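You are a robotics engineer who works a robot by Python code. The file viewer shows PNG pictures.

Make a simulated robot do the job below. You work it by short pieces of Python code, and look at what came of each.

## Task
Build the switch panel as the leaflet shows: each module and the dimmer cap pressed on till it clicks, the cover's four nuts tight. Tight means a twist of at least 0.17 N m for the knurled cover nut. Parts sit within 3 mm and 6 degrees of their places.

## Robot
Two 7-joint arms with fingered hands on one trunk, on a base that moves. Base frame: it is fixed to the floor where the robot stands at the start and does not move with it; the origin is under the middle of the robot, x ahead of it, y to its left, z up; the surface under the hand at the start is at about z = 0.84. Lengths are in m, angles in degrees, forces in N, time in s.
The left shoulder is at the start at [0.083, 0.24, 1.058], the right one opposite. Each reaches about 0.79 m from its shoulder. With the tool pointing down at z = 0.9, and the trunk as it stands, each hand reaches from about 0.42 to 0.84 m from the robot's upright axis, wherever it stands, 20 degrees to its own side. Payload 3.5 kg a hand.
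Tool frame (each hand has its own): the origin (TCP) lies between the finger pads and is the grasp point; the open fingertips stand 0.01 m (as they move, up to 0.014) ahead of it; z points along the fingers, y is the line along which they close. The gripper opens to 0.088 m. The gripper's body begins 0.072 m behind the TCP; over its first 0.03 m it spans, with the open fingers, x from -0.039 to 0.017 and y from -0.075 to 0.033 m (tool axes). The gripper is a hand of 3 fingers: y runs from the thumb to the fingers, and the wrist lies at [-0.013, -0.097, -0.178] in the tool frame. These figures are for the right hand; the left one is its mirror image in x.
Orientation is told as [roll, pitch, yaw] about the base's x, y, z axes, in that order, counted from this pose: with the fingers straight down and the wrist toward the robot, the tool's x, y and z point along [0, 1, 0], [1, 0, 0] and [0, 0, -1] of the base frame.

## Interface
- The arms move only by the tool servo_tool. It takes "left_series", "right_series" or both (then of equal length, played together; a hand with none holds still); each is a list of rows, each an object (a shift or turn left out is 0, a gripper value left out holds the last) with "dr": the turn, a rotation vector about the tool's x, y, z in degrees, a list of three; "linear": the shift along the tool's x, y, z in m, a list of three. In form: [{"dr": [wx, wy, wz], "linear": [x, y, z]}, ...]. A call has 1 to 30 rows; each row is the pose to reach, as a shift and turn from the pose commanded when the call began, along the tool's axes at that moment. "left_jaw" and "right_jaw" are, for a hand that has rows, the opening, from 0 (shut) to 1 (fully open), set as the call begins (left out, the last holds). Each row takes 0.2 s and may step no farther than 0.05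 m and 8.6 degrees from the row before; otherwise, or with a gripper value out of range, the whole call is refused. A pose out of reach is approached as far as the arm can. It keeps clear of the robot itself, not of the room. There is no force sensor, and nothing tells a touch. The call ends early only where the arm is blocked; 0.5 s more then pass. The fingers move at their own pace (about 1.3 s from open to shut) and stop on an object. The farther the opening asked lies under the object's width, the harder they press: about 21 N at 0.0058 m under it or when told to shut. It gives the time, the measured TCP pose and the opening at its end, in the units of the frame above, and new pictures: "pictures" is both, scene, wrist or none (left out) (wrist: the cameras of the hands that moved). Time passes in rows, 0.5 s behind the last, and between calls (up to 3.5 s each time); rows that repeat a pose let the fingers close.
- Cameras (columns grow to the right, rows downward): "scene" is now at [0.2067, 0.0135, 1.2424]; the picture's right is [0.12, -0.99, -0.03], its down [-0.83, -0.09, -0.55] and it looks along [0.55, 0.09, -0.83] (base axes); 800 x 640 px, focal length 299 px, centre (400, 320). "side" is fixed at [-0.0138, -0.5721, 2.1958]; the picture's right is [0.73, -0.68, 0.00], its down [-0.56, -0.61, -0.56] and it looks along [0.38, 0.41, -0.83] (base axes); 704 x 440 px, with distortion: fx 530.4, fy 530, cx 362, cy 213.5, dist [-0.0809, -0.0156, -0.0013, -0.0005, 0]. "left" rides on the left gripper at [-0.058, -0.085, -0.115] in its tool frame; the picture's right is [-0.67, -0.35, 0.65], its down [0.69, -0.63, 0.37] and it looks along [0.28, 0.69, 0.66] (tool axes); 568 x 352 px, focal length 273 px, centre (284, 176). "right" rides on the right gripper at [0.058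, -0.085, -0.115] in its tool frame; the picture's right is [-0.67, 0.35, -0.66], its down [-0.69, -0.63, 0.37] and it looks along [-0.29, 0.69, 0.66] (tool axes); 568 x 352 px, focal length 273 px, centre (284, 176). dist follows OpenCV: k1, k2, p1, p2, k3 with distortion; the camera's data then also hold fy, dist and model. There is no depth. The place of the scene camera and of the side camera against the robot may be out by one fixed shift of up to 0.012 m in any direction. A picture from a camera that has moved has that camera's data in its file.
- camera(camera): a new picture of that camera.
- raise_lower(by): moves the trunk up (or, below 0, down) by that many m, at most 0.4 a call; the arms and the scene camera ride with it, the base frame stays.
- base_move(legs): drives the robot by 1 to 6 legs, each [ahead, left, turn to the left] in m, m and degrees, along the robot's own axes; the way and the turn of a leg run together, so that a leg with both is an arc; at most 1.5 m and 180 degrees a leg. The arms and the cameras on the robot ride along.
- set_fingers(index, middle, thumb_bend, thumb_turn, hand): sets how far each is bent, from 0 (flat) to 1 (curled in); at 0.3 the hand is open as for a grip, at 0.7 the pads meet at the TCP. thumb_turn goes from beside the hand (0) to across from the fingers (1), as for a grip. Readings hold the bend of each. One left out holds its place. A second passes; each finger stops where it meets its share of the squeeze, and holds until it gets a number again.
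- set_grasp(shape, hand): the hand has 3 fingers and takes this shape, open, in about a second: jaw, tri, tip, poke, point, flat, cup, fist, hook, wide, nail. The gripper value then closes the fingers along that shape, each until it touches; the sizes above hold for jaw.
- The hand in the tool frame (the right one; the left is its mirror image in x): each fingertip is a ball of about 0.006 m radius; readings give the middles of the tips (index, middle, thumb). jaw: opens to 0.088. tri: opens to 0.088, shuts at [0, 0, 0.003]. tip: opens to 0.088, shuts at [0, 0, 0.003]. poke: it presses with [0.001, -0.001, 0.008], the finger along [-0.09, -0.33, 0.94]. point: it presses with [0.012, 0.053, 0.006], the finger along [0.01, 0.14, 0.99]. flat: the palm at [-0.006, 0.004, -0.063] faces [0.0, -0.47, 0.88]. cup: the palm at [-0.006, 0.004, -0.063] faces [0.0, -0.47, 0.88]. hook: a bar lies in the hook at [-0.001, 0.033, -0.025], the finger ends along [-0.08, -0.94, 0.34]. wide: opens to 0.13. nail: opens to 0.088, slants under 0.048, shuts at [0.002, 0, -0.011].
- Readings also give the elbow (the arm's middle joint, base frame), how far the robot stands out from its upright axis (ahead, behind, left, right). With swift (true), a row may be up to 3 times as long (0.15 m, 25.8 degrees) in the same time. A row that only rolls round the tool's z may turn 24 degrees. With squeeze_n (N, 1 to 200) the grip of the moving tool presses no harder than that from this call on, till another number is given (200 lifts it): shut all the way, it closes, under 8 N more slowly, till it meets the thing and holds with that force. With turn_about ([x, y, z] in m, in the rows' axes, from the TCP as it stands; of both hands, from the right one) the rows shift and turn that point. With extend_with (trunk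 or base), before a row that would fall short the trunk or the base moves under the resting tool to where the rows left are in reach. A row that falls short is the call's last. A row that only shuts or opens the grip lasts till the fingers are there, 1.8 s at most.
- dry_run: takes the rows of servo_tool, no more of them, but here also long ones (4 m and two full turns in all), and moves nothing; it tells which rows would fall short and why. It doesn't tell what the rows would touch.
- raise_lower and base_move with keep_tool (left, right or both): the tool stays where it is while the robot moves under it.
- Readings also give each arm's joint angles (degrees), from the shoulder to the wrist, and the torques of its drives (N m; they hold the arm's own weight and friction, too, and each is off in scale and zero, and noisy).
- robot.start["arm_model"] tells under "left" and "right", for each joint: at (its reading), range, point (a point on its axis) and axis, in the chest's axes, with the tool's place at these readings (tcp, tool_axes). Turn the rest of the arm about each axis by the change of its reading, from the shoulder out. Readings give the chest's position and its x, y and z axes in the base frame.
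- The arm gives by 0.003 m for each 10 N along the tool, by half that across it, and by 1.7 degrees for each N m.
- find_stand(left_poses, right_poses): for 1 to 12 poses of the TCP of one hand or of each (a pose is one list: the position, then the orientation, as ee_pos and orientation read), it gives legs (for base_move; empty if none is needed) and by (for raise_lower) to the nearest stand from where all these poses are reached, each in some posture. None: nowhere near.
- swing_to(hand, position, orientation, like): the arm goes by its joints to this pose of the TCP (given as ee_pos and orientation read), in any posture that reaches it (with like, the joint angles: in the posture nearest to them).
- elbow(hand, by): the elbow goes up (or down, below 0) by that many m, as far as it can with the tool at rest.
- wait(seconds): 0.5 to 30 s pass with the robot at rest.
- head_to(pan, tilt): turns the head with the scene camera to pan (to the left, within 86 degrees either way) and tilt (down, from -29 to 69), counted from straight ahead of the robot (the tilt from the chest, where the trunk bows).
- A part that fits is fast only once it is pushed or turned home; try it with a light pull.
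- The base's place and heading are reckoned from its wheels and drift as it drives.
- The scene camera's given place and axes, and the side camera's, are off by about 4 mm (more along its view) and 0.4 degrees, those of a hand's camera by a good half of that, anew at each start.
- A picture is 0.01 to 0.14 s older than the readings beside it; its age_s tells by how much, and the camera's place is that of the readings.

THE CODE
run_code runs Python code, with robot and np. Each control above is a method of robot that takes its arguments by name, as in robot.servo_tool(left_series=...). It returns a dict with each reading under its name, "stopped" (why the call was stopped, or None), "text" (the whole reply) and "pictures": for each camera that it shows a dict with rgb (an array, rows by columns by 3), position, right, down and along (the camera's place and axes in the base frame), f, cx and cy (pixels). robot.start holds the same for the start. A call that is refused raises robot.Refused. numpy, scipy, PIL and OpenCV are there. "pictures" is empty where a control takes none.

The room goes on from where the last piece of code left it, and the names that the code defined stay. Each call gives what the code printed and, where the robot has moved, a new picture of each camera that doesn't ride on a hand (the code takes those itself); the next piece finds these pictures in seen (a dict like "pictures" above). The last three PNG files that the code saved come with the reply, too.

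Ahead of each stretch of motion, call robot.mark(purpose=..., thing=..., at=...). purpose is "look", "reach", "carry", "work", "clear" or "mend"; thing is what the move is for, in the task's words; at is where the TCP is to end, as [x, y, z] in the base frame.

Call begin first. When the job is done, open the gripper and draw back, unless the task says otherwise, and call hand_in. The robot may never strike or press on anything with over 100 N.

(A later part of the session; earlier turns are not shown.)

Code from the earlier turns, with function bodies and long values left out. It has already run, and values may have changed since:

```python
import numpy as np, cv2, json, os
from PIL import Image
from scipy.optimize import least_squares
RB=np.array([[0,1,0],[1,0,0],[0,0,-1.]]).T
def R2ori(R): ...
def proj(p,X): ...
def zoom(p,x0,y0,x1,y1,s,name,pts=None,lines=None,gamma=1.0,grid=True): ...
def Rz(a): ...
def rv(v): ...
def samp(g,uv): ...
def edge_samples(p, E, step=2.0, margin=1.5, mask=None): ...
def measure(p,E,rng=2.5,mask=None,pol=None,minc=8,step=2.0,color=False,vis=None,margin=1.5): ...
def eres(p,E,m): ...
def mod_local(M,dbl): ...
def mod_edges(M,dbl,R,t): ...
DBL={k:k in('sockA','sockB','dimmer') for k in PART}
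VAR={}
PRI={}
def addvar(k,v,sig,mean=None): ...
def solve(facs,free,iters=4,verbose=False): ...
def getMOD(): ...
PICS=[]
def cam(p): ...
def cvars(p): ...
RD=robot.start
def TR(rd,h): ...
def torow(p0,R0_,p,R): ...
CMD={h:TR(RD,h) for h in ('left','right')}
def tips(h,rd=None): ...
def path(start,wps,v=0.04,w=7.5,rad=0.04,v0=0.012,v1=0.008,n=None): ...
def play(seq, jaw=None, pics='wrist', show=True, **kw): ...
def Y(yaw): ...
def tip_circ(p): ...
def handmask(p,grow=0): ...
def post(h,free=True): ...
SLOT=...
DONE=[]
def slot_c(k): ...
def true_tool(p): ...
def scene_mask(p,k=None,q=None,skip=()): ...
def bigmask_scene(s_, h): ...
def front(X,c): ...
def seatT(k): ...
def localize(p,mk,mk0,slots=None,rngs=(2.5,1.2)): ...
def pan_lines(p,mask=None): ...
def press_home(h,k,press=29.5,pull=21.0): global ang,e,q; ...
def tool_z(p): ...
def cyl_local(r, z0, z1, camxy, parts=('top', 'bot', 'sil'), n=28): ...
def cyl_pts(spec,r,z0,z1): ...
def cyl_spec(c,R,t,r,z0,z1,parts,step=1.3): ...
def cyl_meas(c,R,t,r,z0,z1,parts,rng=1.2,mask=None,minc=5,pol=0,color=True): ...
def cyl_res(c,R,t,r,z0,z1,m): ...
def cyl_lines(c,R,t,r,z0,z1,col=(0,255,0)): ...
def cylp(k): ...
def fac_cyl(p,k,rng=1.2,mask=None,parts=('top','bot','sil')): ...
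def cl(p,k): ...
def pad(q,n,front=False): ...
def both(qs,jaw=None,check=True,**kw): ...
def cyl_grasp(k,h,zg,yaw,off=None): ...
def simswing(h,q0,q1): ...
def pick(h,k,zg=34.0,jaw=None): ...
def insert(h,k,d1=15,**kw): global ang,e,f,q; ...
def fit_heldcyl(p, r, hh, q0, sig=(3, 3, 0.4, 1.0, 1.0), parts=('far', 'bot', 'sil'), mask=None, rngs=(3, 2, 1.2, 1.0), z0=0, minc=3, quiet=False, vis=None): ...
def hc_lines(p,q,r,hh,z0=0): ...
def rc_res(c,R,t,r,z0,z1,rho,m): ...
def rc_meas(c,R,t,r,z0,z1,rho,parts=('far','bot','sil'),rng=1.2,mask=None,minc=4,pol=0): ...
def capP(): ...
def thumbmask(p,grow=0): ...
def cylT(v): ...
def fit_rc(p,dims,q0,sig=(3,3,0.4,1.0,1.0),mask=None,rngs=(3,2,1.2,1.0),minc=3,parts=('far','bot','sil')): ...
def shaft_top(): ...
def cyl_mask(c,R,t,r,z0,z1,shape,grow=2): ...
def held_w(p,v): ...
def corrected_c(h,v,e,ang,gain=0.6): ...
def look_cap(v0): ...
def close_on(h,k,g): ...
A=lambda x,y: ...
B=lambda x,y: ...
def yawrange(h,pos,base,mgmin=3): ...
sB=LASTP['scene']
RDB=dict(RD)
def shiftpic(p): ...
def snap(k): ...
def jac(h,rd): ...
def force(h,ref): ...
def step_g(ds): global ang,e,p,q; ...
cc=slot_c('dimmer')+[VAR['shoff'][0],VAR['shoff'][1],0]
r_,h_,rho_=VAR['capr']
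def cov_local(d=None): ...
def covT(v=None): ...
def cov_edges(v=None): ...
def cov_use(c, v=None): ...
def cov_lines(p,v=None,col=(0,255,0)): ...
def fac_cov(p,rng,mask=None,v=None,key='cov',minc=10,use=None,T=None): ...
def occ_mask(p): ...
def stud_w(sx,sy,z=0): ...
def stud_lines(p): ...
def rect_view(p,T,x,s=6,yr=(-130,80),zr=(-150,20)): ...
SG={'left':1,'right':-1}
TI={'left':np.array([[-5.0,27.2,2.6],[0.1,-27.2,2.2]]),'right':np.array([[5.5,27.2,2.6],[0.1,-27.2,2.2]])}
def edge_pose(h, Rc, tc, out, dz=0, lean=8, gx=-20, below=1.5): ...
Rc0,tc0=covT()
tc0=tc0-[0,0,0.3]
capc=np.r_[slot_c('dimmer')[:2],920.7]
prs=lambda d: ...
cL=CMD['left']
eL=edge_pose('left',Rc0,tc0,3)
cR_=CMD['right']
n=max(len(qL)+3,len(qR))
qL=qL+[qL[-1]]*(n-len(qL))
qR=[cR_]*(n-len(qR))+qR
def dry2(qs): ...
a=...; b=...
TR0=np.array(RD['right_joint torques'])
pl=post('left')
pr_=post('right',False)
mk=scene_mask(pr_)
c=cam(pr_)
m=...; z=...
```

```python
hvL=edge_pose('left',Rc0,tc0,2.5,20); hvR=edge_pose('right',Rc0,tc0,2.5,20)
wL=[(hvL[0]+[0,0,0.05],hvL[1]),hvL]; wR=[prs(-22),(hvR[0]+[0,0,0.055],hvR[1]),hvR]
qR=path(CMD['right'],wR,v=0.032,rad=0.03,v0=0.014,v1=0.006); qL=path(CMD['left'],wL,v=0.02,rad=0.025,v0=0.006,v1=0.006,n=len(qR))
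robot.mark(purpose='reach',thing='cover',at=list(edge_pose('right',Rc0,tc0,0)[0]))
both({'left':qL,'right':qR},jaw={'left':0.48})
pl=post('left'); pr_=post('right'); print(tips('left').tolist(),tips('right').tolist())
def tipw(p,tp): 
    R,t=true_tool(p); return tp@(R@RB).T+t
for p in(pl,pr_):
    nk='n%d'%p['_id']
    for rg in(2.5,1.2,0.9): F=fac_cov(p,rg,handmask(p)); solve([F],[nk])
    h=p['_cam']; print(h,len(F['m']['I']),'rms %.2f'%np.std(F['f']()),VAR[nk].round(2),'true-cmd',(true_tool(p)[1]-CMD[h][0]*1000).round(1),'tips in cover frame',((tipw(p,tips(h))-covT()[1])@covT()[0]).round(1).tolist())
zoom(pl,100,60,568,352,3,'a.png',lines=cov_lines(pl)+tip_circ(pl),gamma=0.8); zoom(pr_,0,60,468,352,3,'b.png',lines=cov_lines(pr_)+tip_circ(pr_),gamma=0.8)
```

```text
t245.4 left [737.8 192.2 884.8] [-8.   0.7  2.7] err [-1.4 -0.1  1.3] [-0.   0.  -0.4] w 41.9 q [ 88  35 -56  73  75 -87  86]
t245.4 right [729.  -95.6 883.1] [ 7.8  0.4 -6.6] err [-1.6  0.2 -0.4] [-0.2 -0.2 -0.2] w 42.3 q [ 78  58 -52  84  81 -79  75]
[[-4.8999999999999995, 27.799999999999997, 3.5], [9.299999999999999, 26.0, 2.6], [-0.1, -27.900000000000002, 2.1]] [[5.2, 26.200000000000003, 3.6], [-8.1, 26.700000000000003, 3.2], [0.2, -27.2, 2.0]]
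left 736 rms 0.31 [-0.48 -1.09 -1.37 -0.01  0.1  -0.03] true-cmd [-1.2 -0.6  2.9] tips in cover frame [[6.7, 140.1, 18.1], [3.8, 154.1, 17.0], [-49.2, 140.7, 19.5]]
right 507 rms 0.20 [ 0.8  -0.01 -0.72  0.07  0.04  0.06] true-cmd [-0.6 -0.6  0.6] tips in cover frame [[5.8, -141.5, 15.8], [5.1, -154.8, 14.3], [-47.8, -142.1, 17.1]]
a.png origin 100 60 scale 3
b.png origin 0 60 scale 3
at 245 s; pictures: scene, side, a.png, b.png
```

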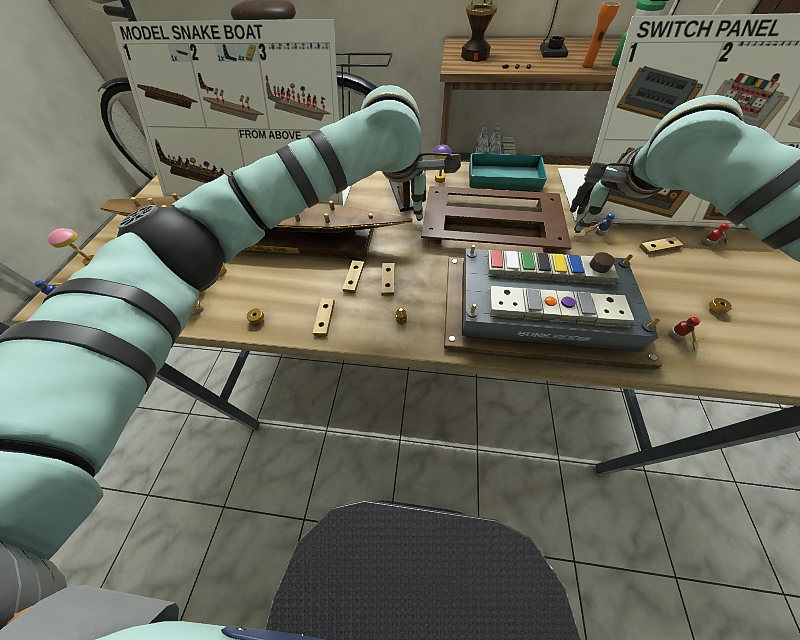

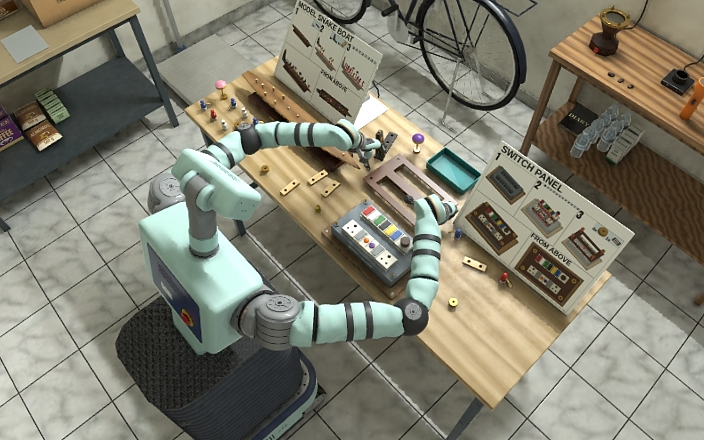

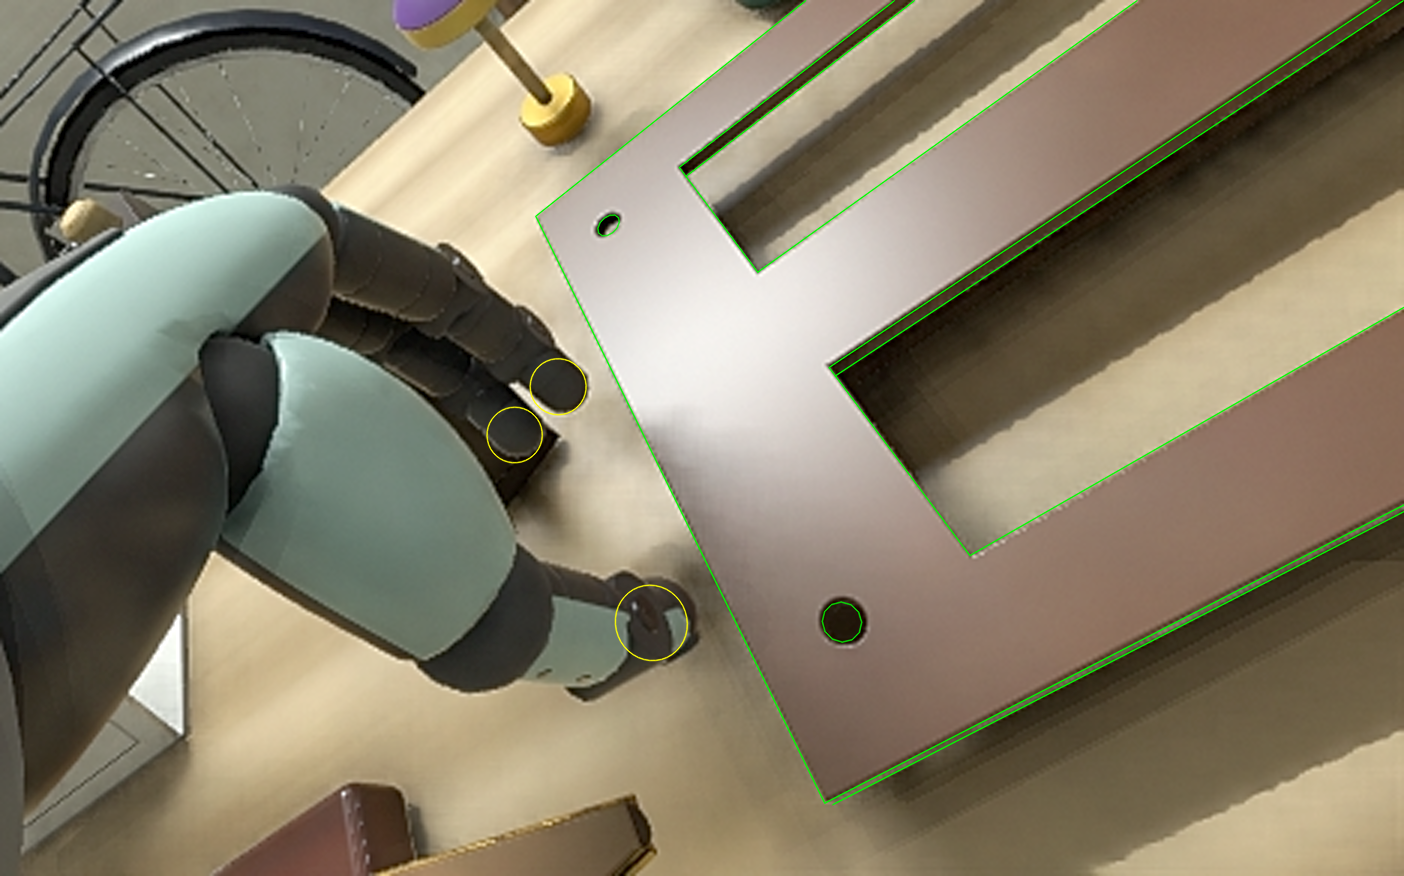

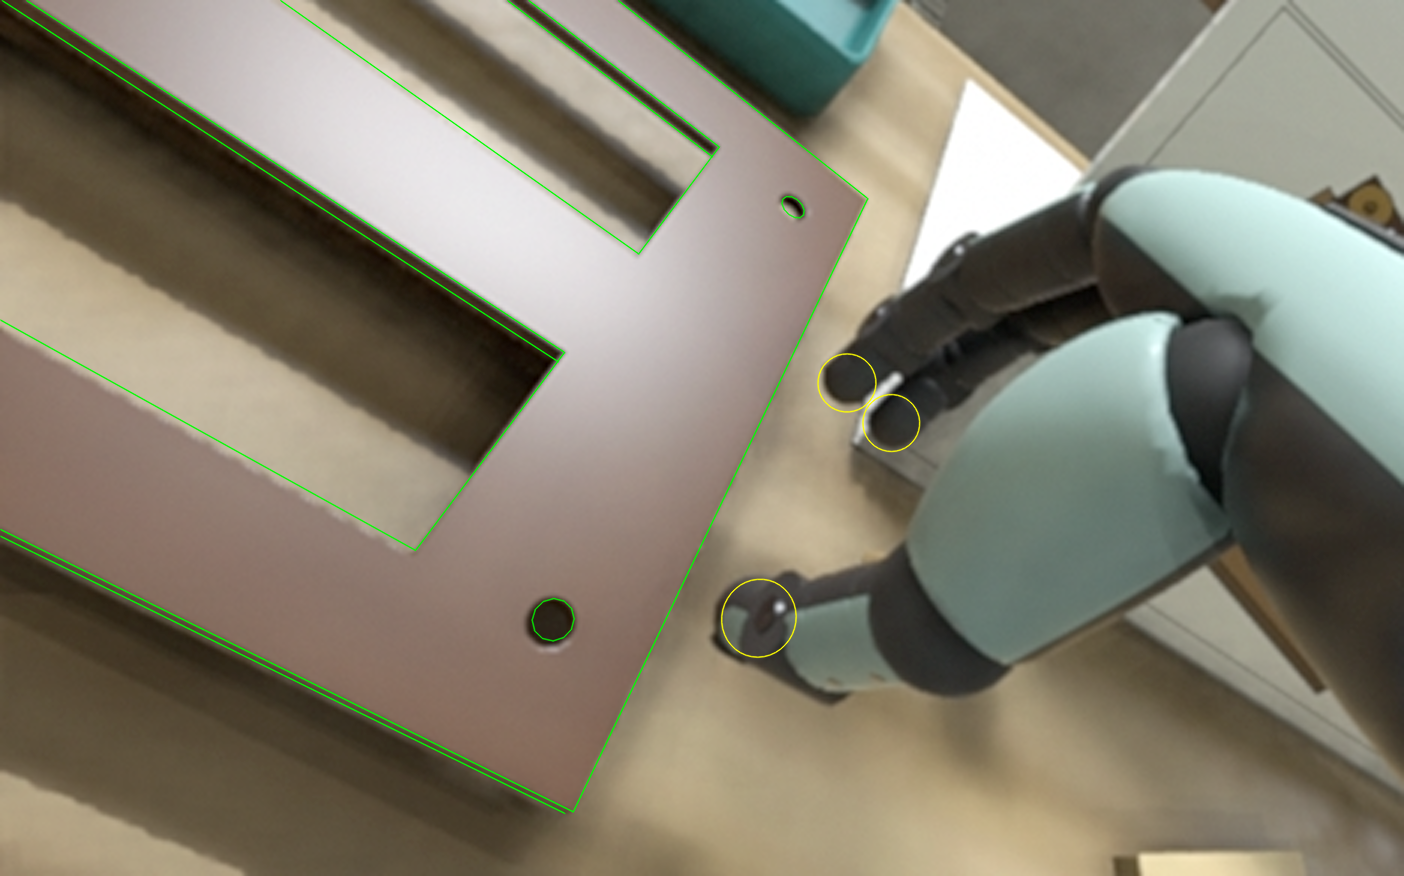

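```python
TAU0={h:np.array(RD[h+'_joint torques']) for h in SG}; C0=dict(CMD); Rc=covT()[0]
DZ={'left':22.2,'right':20.0}; GAP={'left':1.4,'right':2.8}
def sq(h,down,gap): return (C0[h][0]+(Rc@[0.6,SG[h]*(gap-GAP[h]),0]+[0,0,-down*DZ[h]])/1000,C0[h][1])
robot.mark(purpose='reach',thing='cover',at=list(sq('right',1,0)[0]))
both({h:[sq(h,d,g_) for d,g_ in[(0.25,2.8),(0.65,2.8),(0.95,2.5),(1,0.3),(1,-2.2),(1,-2.2)]] for h in SG})
def wrench(h,ref,sig=(20,20,20,0.3,0.3,0.3)):
    J=jac(h,RD); d=np.array(RD[h+'_joint torques'])-ref; s=np.array([.35,.4,.3,.3,.1,.1,.06])
    A=J.T/s[:,None]; return np.linalg.solve(A.T@A+np.diag(1/np.array(sig)**2),A.T@(d/s))
pl=post('left',False); pr_=post('right',False)
for p in(pl,pr_):
    nk='n%d'%p['_id']; h=p['_cam']
    for rg in(2.5,1.2,0.9): F=fac_cov(p,rg,handmask(p)); solve([F],[nk])
    print(h,len(F['m']['I']),'rms %.2f'%np.std(F['f']()),VAR[nk].round(2),'true-cmd',(true_tool(p)[1]-CMD[h][0]*1000).round(1),'tips',((tipw(p,tips(h))-covT()[1])@covT()[0]).round(1).tolist(),'wrench',wrench(h,TAU0[h]).round(2),RD[h+'_bend'])
a=zoom(pl,220,130,420,330,4.5,'a.png',lines=cov_lines(pl)+tip_circ(pl),gamma=0.7); b=zoom(pr_,148,130,348,330,4.5,'a.png',lines=cov_lines(pr_)+tip_circ(pr_),gamma=0.7); Image.fromarray(np.hstack([a,b])).save('a.png')
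```

```text
t246.8 left [739.3 190.4 863.7] [-7.9  0.7  2.8] err [-0.4  1.8  2.4] [ 0.1  0.  -0.3] w 41.9 q [ 86  34 -56  72  72 -84  85]
t246.8 right [732.4 -91.1 863.1] [ 7.8  0.5 -6.6] err [ 1.  -0.3 -0.4] [-0.2 -0.1 -0.2] w 42.3 q [ 77  57 -52  83  78 -77  75]
left 579 rms 0.29 [ 0.83 -0.66 -0.83  0.08  0.01 -0.13] true-cmd [-1.2  0.4  2.5] tips [[5.3, 139.0, -3.6], [4.4, 151.6, -5.6], [-49.1, 138.9, -3.2]] wrench [-1.6  -3.5   0.45  0.12 -0.25  0.19] [0.51, 0.51, 0.51, 1.0]
right 517 rms 0.26 [ 0.3   0.34 -0.44  0.18  0.06 -0.1 ] true-cmd [ 1.1 -1.5 -0. ] tips [[8.1, -137.3, -4.8], [7.5, -150.5, -6.2], [-45.3, -139.0, -3.4]] wrench [-0.63  2.52 -0.34  0.06 -0.15 -0.04] [0.5, 0.51, 0.51, 1.0]
a.png origin 220 130 scale 4.5
a.png origin 148 130 scale 4.5
at 247 s; pictures: scene, side, a.png
```

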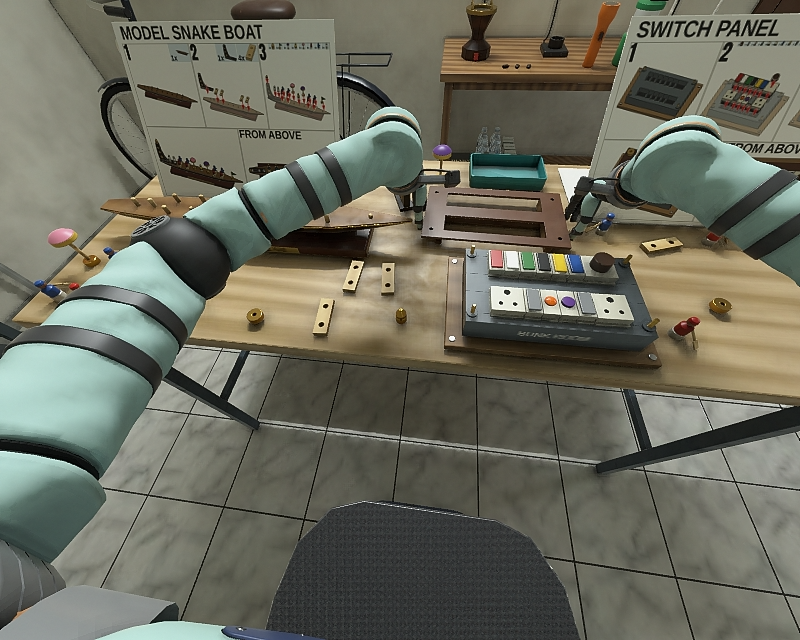

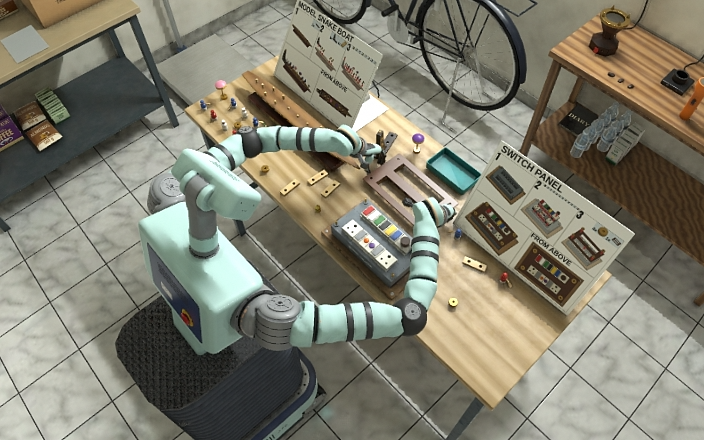

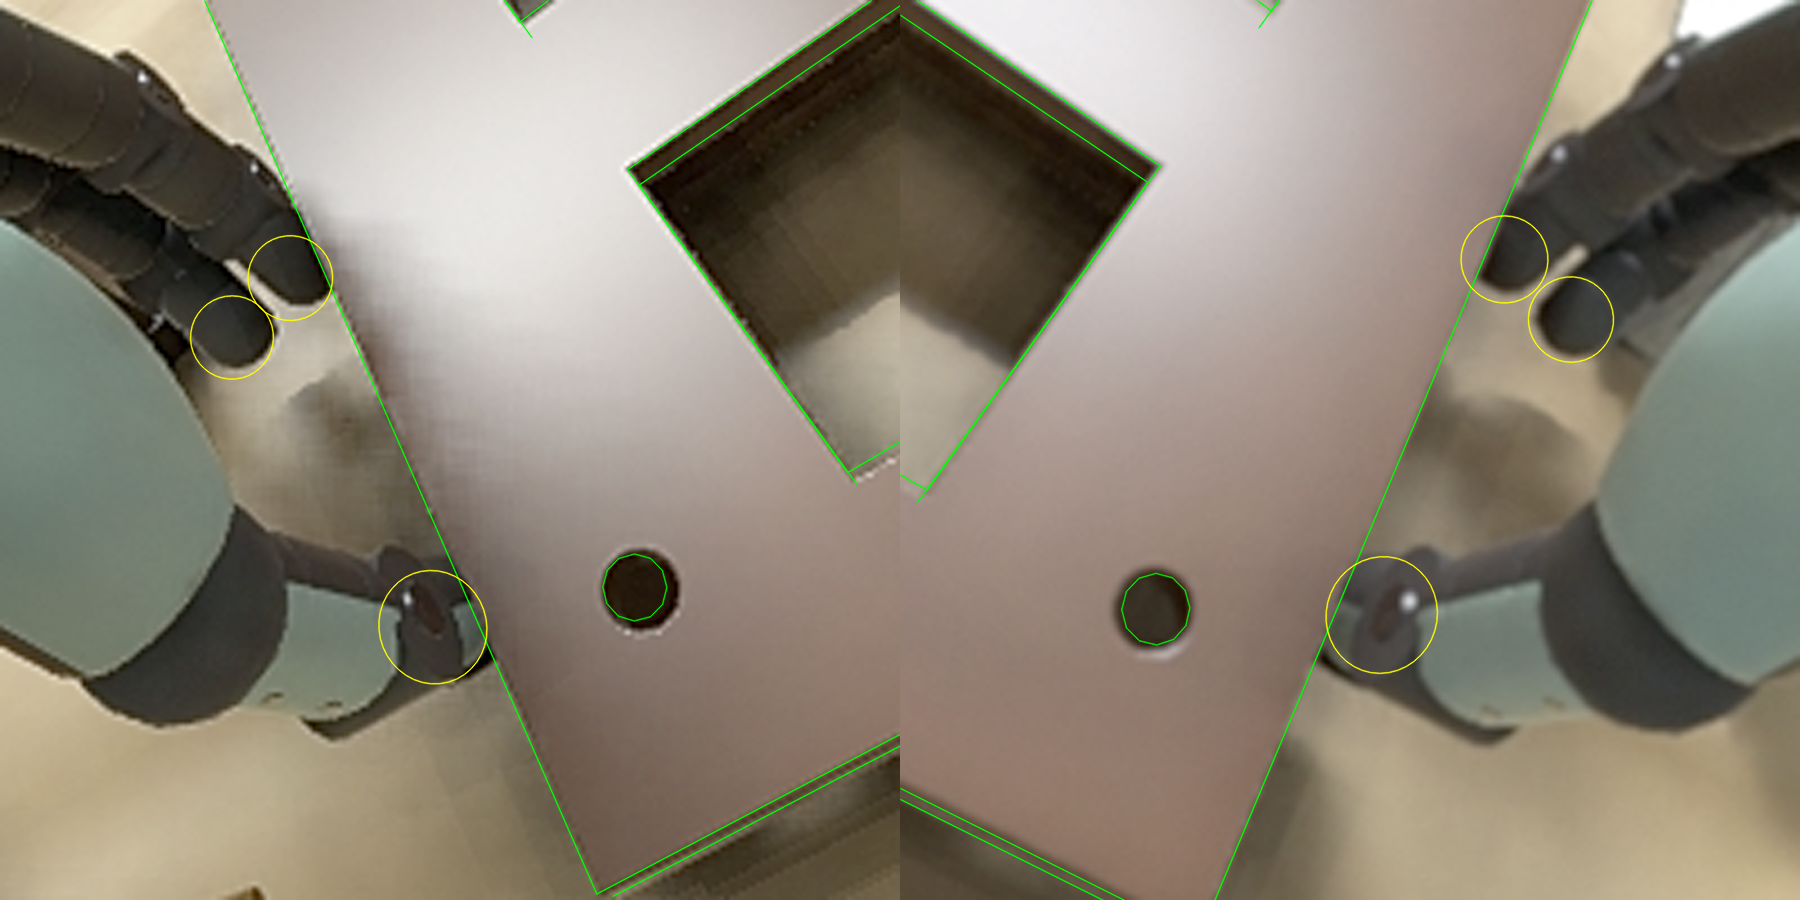

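```python
C1={h:(CMD[h][0]+Rc@[0,-SG[h]*0.002,0],Rz(-SG[h]*0.8)@CMD[h][1]) for h in SG}
robot.mark(purpose='carry',thing='cover',at=list(C1['right'][0]+[0,0,0.012]))
both({h:[(C1[h][0]+[0,0,d/1000],C1[h][1]) for d in(0,0,3,8,12)] for h in SG})
pl=post('left',False); pr_=post('right',False); s=snap('scene')
addvar('cv',np.r_[VAR['cov']+[0,0,12,0],0,0],[4,4,4,1,1.5,1.5])
def look_cov(ps,rngs=(3,2,1.2,0.9),extra=[]):
    for rg in rngs:
        Fs=[fac_cov(p,rg if p['_cam']!='scene' else min(rg,0.9),handmask(p) if p['_cam']!='scene' else bigmask_scene(p,'left')|bigmask_scene(p,'right'),key='cv') for p in ps]
        solve(Fs+extra,['cv']+(['n%d'%p['_id'] for p in ps] if rg<2.5 else []))
    print('cover',VAR['cv'].round(2),[(len(F['m']['I']),round(float(np.std(F['f']())),2)) for F in Fs])
    Rv,tv=covT(VAR['cv'])
    for p in ps:
        h=p['_cam']
        if h in SG: print(h,'true-cmd',(true_tool(p)[1]-CMD[h][0]*1000).round(1),'tips',((tipw(p,tips(h))-tv)@Rv).round(1).tolist(),'wrench',wrench(h,TAU0[h]).round(2))
    return Fs
Fs=look_cov([pl,pr_])
a=zoom(pl,220,130,420,330,4.5,'a.png',lines=cov_lines(pl,VAR['cv'])+tip_circ(pl),gamma=0.7); b=zoom(pr_,148,130,348,330,4.5,'a.png',lines=cov_lines(pr_,VAR['cv'])+tip_circ(pr_),gamma=0.7); Image.fromarray(np.hstack([a,b])).save('a.png')
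zoom(s,395,165,615,260,7,'b.png',lines=cov_lines(s,VAR['cv']))
```

```text
t248.2 left [740.  188.4 875.3] [-7.8  0.8  2.5] err [0.4 1.8 2. ] [0.2 0.1 0.2] w 41.9 q [ 87  34 -56  72  73 -86  85]
t248.2 right [732.8 -91.2 874.2] [ 7.7  0.5 -6. ] err [ 1.4 -2.4 -1.3] [-0.3 -0.1 -0.4] w 42.2 q [ 78  57 -52  83  80 -78  74]
cover [755.57  47.86 875.26  -1.84   0.11  -0.34] [(820, 0.25), (751, 0.3)]
left true-cmd [-0.1  2.   1.8] tips [[6.8, 136.1, -2.7], [4.6, 151.0, -4.7], [-48.7, 139.1, -2.9]] wrench [-1.38 -7.42  1.59 -0.03 -0.16  0.02]
right true-cmd [ 1.4 -2.5 -1.6] tips [[8.2, -136.1, -4.2], [7.8, -149.3, -5.6], [-45.6, -138.1, -3.3]] wrench [-0.31  7.1   0.61  0.15 -0.1   0.09]
a.png origin 220 130 scale 4.5
a.png origin 148 130 scale 4.5
b.png origin 395 165 scale 7
at 248 s; pictures: scene, side, a.png, b.png
```

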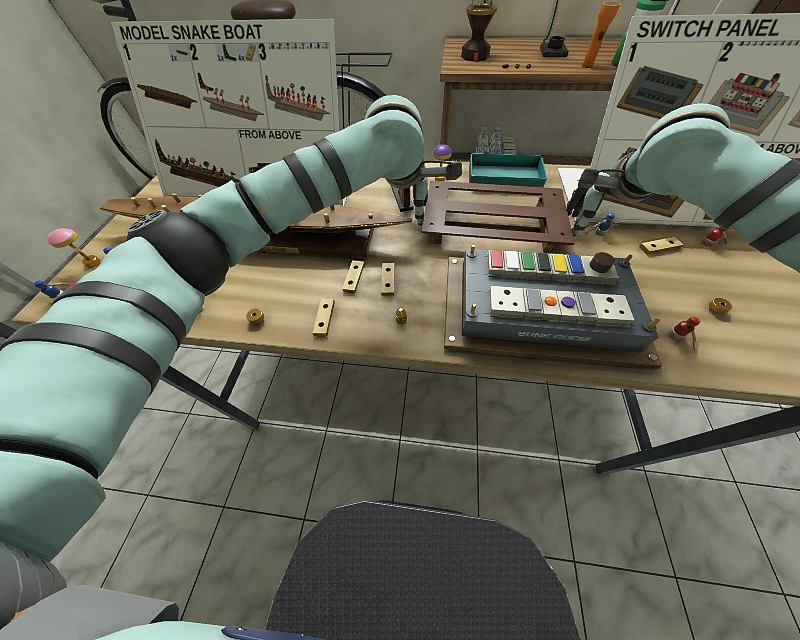

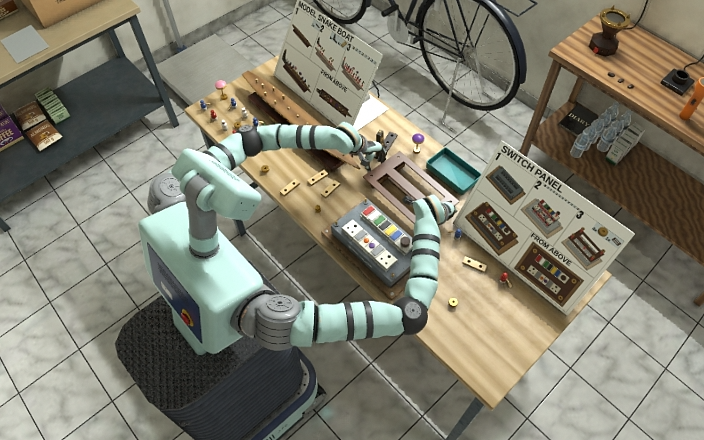

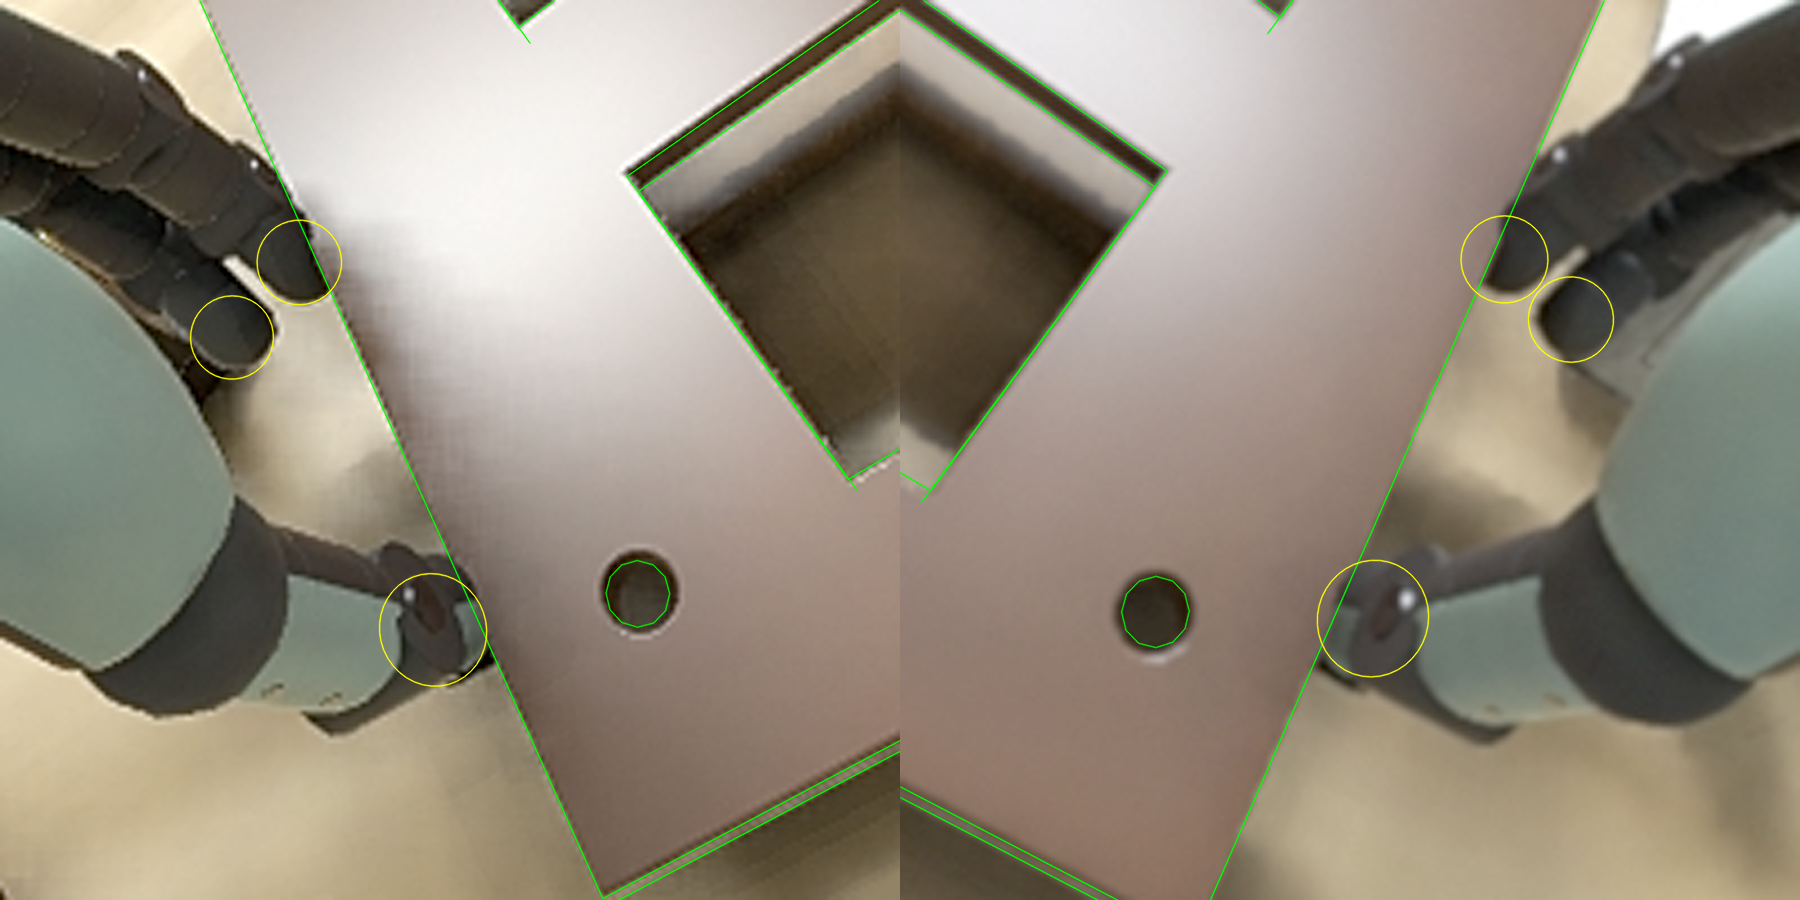

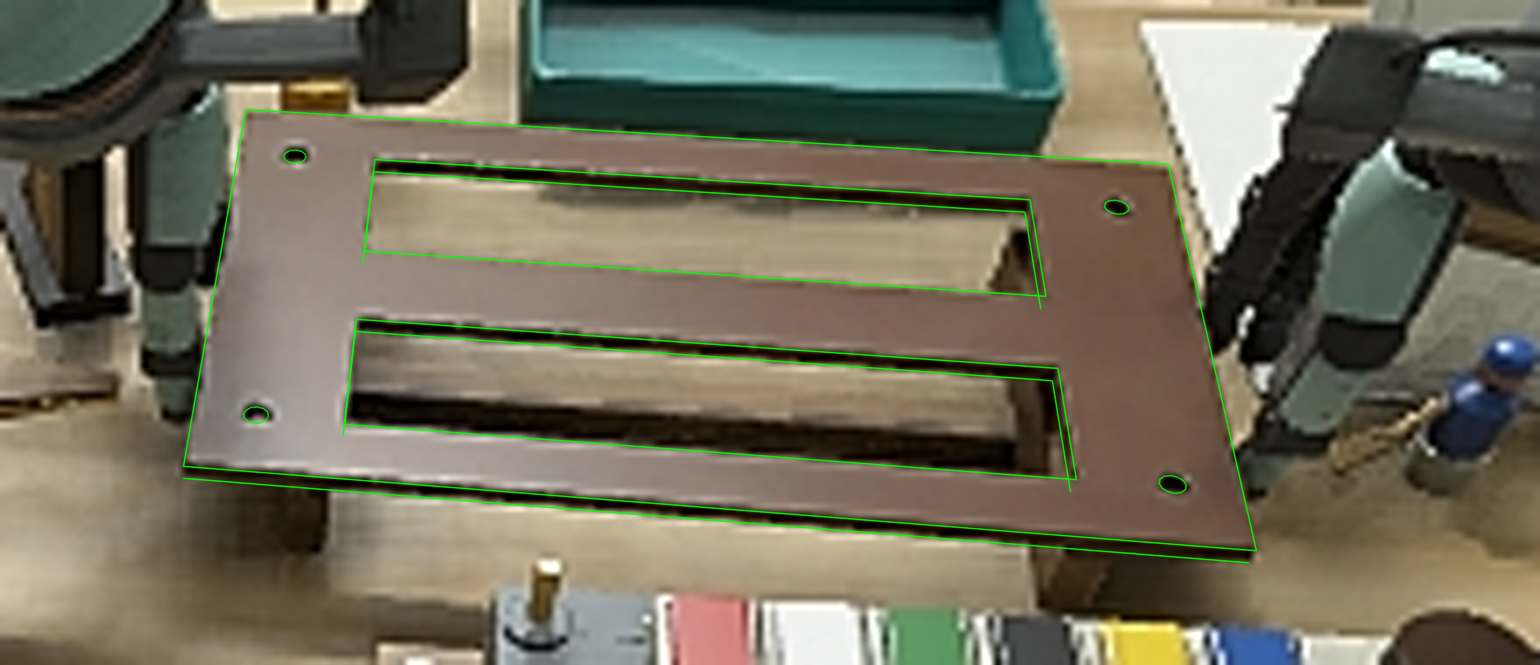

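```python
def cov_rows(poses,ref,Cm):
    R0,t0=ref; return {h:[((R@R0.T@(Cm[h][0]*1000-t0)+t*1000)/1000,R@R0.T@Cm[h][1]) for t,R in poses] for h in SG}
ref=covT(VAR['cv']); Cm={h:(CMD[h][0]+Rc@[0,-SG[h]*0.0015,0],CMD[h][1]) for h in SG}
PN=VAR['pan']; seat_top=PN[2]+2+VAR['covd'][2]
tgt=lambda up:(np.array([PN[0],PN[1],seat_top+up])/1000,Rz(PN[3]))
st=(ref[1]/1000,ref[0]); ps=path(st,[(np.r_[st[0][:2],0.942],Rz(VAR['cv'][3])),tgt(942-seat_top),tgt(21.5)],v=0.022,rad=0.02,v0=0.007,v1=0.005)
qs=cov_rows(ps,ref,Cm); print(len(ps),dry2(qs)); print([(p_[0]*1000).round(0).tolist() for p_ in ps])
robot.mark(purpose='carry',thing='cover',at=list(cov_rows([tgt(0)],ref,Cm)['right'][0][0]))
both(qs)
pl=post('left',False); pr_=post('right',False); s=snap('scene')
addvar('cv',np.r_[tgt(21.5)[0]*1000,PN[3],0,0],[4,4,4,1,1.5,1.5]); Fs=look_cov([pl,pr_])
zoom(pl,150,0,568,352,3,'a.png',lines=cov_lines(pl,VAR['cv'],(255,0,255))+pan_lines(pl),gamma=0.7); zoom(pr_,0,0,418,352,3,'b.png',lines=cov_lines(pr_,VAR['cv'],(255,0,255))+pan_lines(pr_),gamma=0.7)
```

```text
15 every row is in reach
left fingertips at the last pose, as now bent (base frame): [[0.559, 0.113, 0.916], [0.558, 0.126, 0.914], [0.504, 0.115, 0.916]]
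right fingertips at the last pose, as now bent (base frame): [[0.56, -0.152, 0.916], [0.559, -0.166, 0.915], [0.505, -0.154, 0.917]]
[[756.0, 48.0, 887.0], [756.0, 48.0, 908.0], [755.0, 48.0, 929.0], [740.0, 43.0, 942.0], [720.0, 36.0, 942.0], [700.0, 29.0, 942.0], [679.0, 22.0, 942.0], [659.0, 15.0, 942.0], [639.0, 9.0, 942.0], [618.0, 2.0, 942.0], [598.0, -5.0, 942.0], [578.0, -12.0, 942.0], [558.0, -19.0, 940.0], [552.0, -20.0, 927.0], [552.0, -20.0, 919.0]]
t251.7 left [531.7 117.8 919.1] [-7.9  0.9  3.9] err [-0.2  1.6  1.8] [ 0.2 -0.1 -0.2] w 42.5 q [  97   38  -67  117   94 -118  142]
t251.7 right [ 531.6 -160.   919.5] [ 7.7  0.6 -4.5] err [-0.9 -3.7 -0.4] [-0.2 -0.4 -0.7] w 42.6 q [ 60 100 -43 130  89 -69  86]
cover [552.88 -21.31 918.5   -0.36  -0.24  -0.07] [(722, 0.32), (690, 0.34)]
left true-cmd [0.3 2.3 1.3] tips [[5.8, 135.7, -1.6], [3.7, 150.5, -3.6], [-48.8, 137.3, -1.8]] wrench [  2.98 -17.44  -3.13   0.27  -0.07   0.14]
right true-cmd [-0.7 -4.1 -0.4] tips [[7.5, -135.9, -1.8], [5.8, -148.8, -4.1], [-48.6, -137.1, -1.1]] wrench [ 0.78  6.41 -7.93  1.47 -0.42  0.7 ]
a.png origin 150 0 scale 3
b.png origin 0 0 scale 3
at 252 s; pictures: scene, side, a.png, b.png
```

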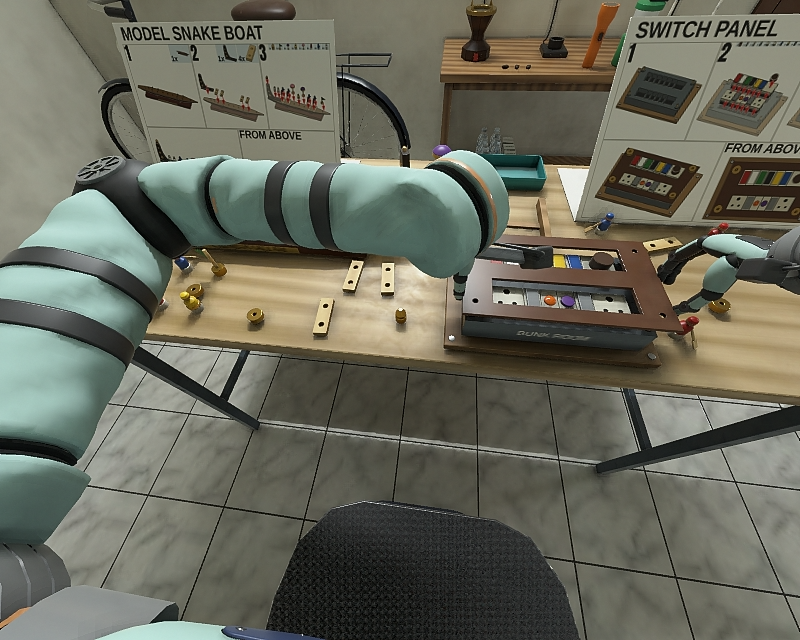

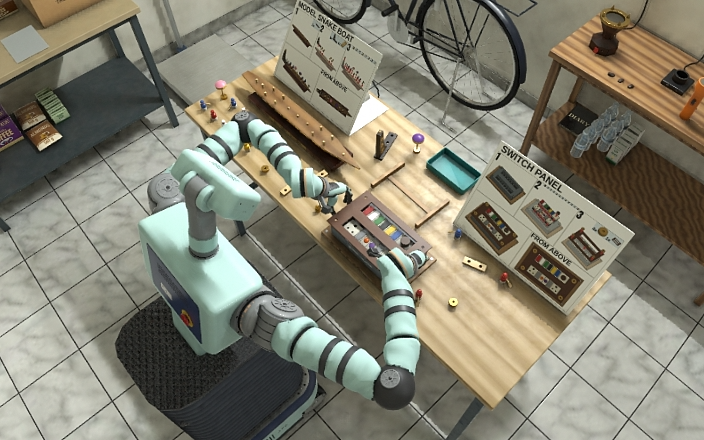

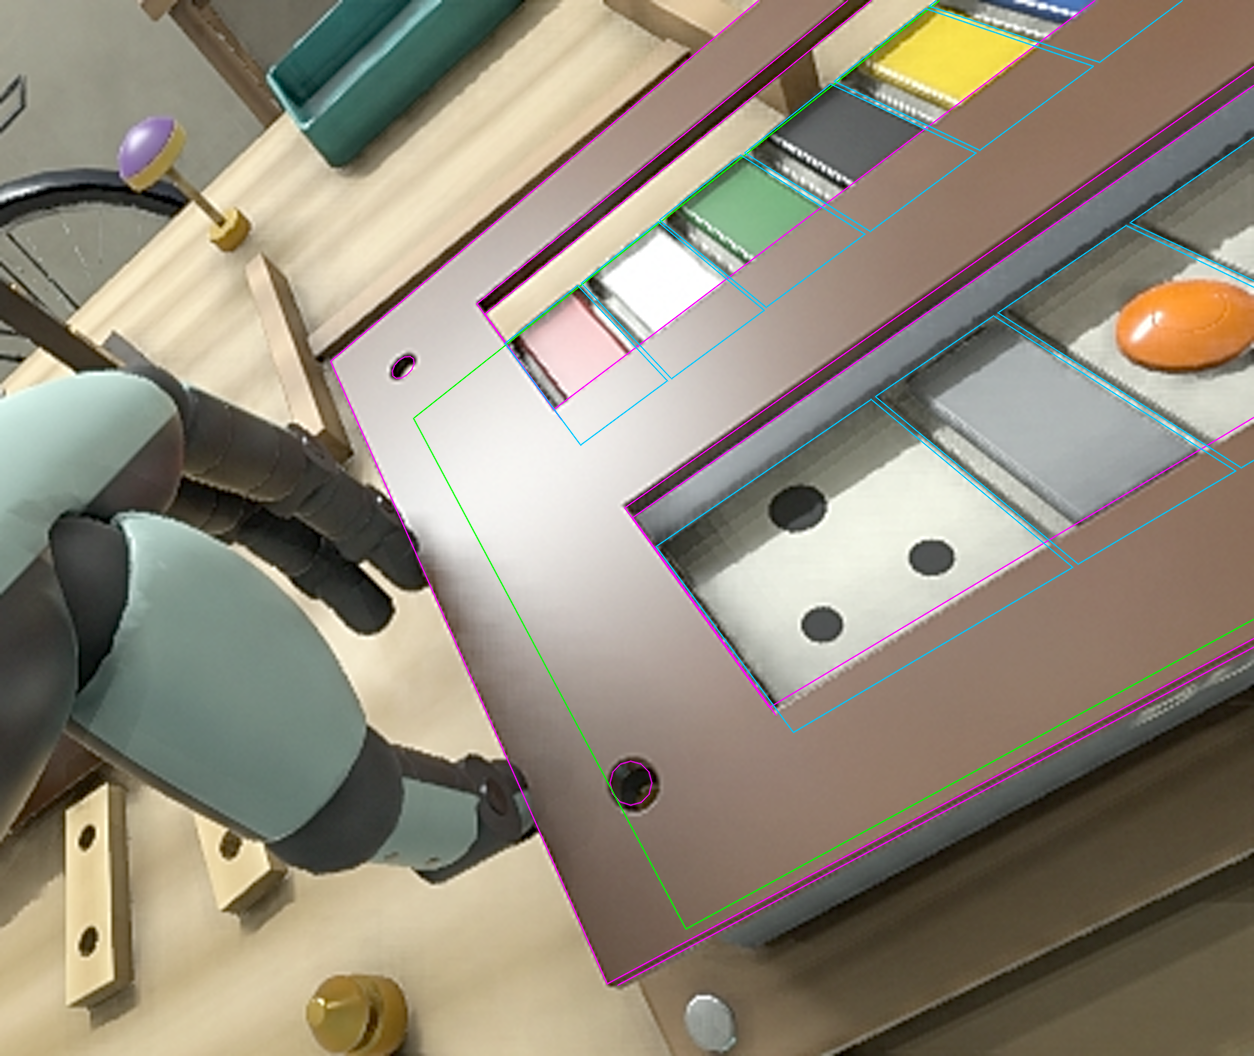

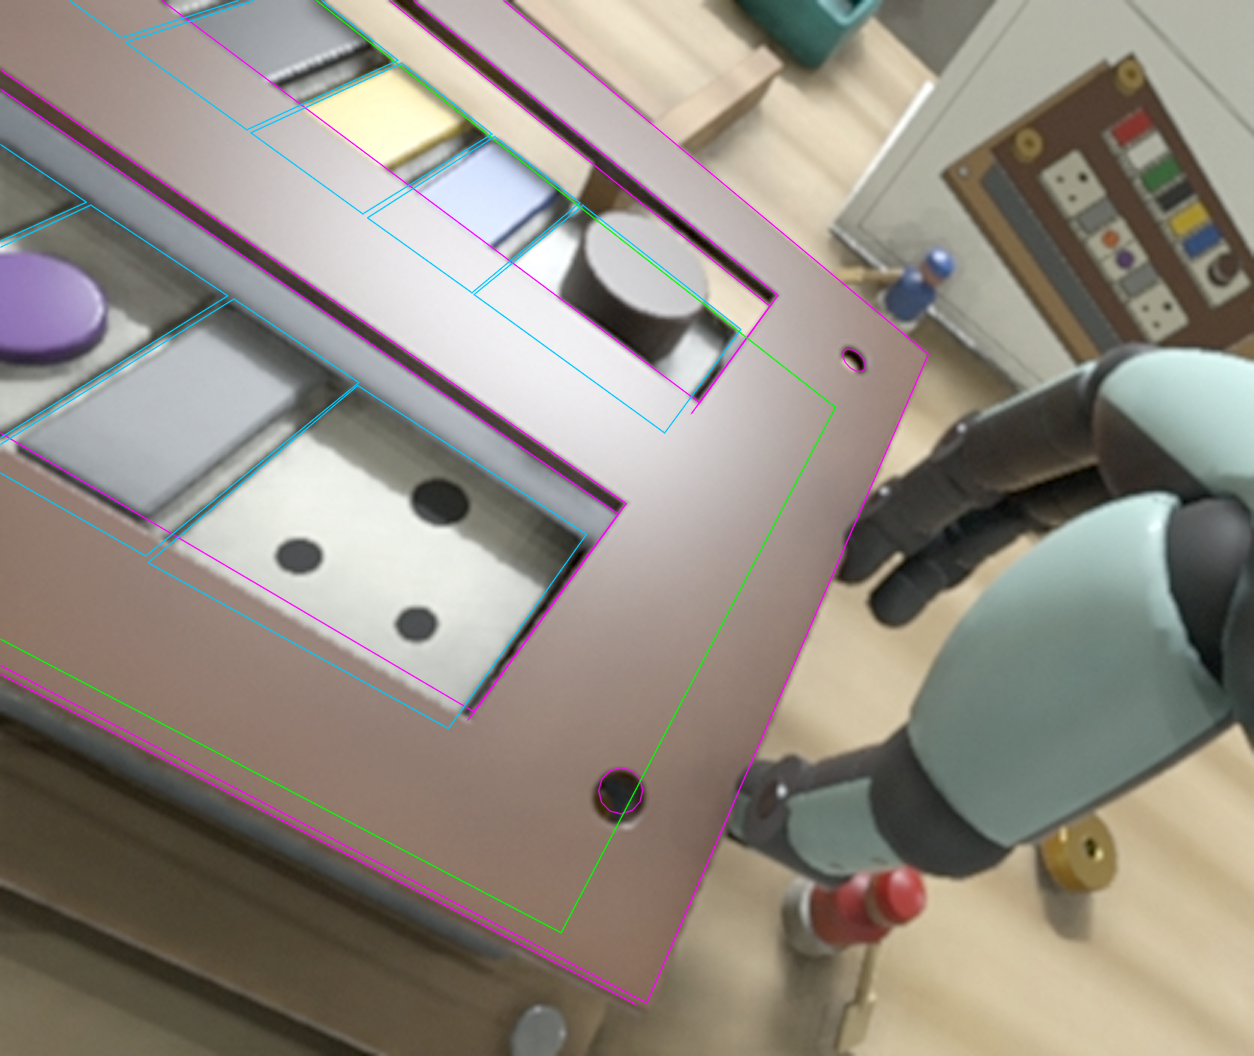

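```python
def thru(X,c,v,mg=1.2):
    R,t=covT(v); a,b,th,wc,wx,wy=VAR['covd'][:6]; o=(c['position']*1000-t)@R; P_=(X*1000-t)@R; ok=np.ones(len(X),bool)
    for z in(0,-th):
        Q=o+(P_-o)*((z-o[2])/(P_[:,2]-o[2]))[:,None]
        free=((np.abs(np.abs(Q[:,0])-wc)<wx-mg)&(np.abs(Q[:,1])<wy-mg))|(np.abs(Q[:,0])>a+mg)|(np.abs(Q[:,1])>b+mg)
        ok&=free|(P_[:,2]>z)
    return ok&front(X,c)
def fac_heads(p,rng,mask,v):
    c=cam(p); M=getMOD(); E=np.concatenate([mod_edges(M,DBL[j],*seatT(j))[12:16] for j in DONE]); use=[]
    for n_,j in enumerate(DONE): use+=[4*n_+1,4*n_+3]+([4*n_+2] if SLOT[j] in(0,7) else [])+([4*n_] if SLOT[j] in(6,12) else [])
    m=measure(c,E,rng,mask,minc=10,color=True,vis=lambda X,c_: thru(X,c_,v),step=2); m={a:x[np.isin(m['I'],use)] for a,x in m.items()}
    # seams between neighbours, as dark lines
    S=[]
    for j in DONE:
        if SLOT[j] not in(6,12):
            e_=mod_edges(M,DBL[j],*seatT(j))[12].copy(); e_[:,1]-=0.0004; S.append(e_)
    S=np.array(S); I,T=edge_samples(c,S,2.5,2); X=S[I,0]*(1-T[:,None])+S[I,1]*T[:,None]; uv=proj(c,X); t=proj(c,X+(S[I,1]-S[I,0])*0.01)-uv; t/=np.linalg.norm(t,axis=1)[:,None]; n=np.stack([t[:,1],-t[:,0]],1)
    H,W=p['_g'].shape; ok=thru(X,c,v,2)&(uv[:,0]>5)&(uv[:,0]<W-5)&(uv[:,1]>5)&(uv[:,1]<H-5); ok[ok]&=samp(mask.astype(float),uv[ok])<0.01
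    I,T,uv,n,t=I[ok],T[ok],uv[ok],n[ok],t[ok]; os_=np.arange(-2.5,2.51,0.1); g=p['_g'].astype(float)
    pr=np.stack([sum(samp(g,uv+o*n+a*t) for a in(-1,0,1))/3 for o in os_],1); from scipy.ndimage import gaussian_filter1d as gf; pr=gf(pr,4,axis=1); k=pr.argmin(1); dep=np.minimum(pr[:,0],pr[:,-1])-pr.min(1); ok=(np.abs(os_[k])<rng+0.3)&(dep>20)
    m2=dict(I=I[ok],T=T[ok],uv=(uv+os_[k][:,None]*n)[ok],n=n[ok])
    return [dict(vars=cvars(p),f=lambda: eres(cam(p),E,m),sig=0.8,m=m,p=p),dict(vars=cvars(p),f=lambda: eres(cam(p),S,m2),sig=1.2,m=m2,p=p)]
def look_cov2(ps,rngs=(2.5,1.5,1.0,0.9)):
    for p in ps:
        if p['_cam']!='scene': PRI['n%d'%p['_id']]=(np.zeros(6),np.array([.8,.8,.8,.15,.15,.15]))
    MKs=[handmask(p) if p['_cam']!='scene' else bigmask_scene(p,'left')|bigmask_scene(p,'right') for p in ps]
    for rg in rngs:
        Fs=[]
        for p,mk in zip(ps,MKs):
            r_=rg if p['_cam']!='scene' else min(rg,0.9); Fs+=[fac_cov(p,r_,mk,key='cv')]+fac_heads(p,min(r_,1.5),mk,VAR['cv'])
        for F in Fs: F['c']=max(0.4,rg/2.5)
        sd=solve(Fs,['cv']+['n%d'%p['_id'] for p in ps])
    v=VAR['cv']; print('cover-seat',(v-np.r_[PN[0],PN[1],seat_top,PN[3],0,0]).round(2),'sd',sd['cv'].round(2),[(len(F['m']['I']),round(float(np.std(F['f']())),2)) for F in Fs if len(F['m']['I'])])
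    Rv,tv=covT(v)
    for p in ps:
        h=p['_cam']
        if h in SG: print(h,VAR['n%d'%p['_id']].round(2),'true-cmd',(true_tool(p)[1]-CMD[h][0]*1000).round(1),'tips',((tipw(p,tips(h))-tv)@Rv).round(1).tolist())
    return Fs
print(mod_local(getMOD(),False)[12:16].round(1).tolist())
Fs=look_cov2([pl,pr_,s])
def showF(p,Fs,box,sc,name):
    return zoom(p,*box,sc,name,lines=cov_lines(p,VAR['cv'],(255,0,255)),pts=np.concatenate([F['m']['uv'] for F in Fs if F['p'] is p and 'cv' not in F['vars']]),gamma=0.7)
showF(pl,Fs,(230,0,568,352),3,'a.png'); showF(pr_,Fs,(0,0,338,352),3,'b.png'); showF(s,Fs,(440,225,700,355),6,'c.png');
```

```text
[[[-21.1, -11.1, 36.1], [21.1, -11.1, 36.1]], [[21.1, -11.1, 36.1], [21.1, 11.1, 36.1]], [[21.1, 11.1, 36.1], [-21.1, 11.1, 36.1]], [[-21.1, 11.1, 36.1], [-21.1, -11.1, 36.1]]]
cover-seat [ 1.58 -0.66 19.93 -0.22 -0.33  0.15] sd [0.11 0.09 0.15 0.06 0.08 0.08] [(814, 0.42), (163, 0.32), (87, 0.38), (693, 0.36), (151, 0.39), (64, 0.24), (404, 0.34), (91, 0.26), (5, 0.25)]
left [-0.11 -0.02  1.57 -0.02  0.06 -0.03] true-cmd [1.2 2.5 0.2] tips [[6.0, 135.7, -1.7], [3.8, 150.6, -3.7], [-48.7, 137.4, -2.1]]
right [-0.29 -0.79  1.14 -0.1   0.07 -0.13] true-cmd [ 0.5 -4.  -1. ] tips [[7.5, -136.1, -1.9], [5.7, -148.9, -4.2], [-48.6, -137.1, -1.4]]
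a.png origin 230 0 scale 3
b.png origin 0 0 scale 3
c.png origin 440 225 scale 6
at 252 s; pictures: a.png, b.png, c.png
```

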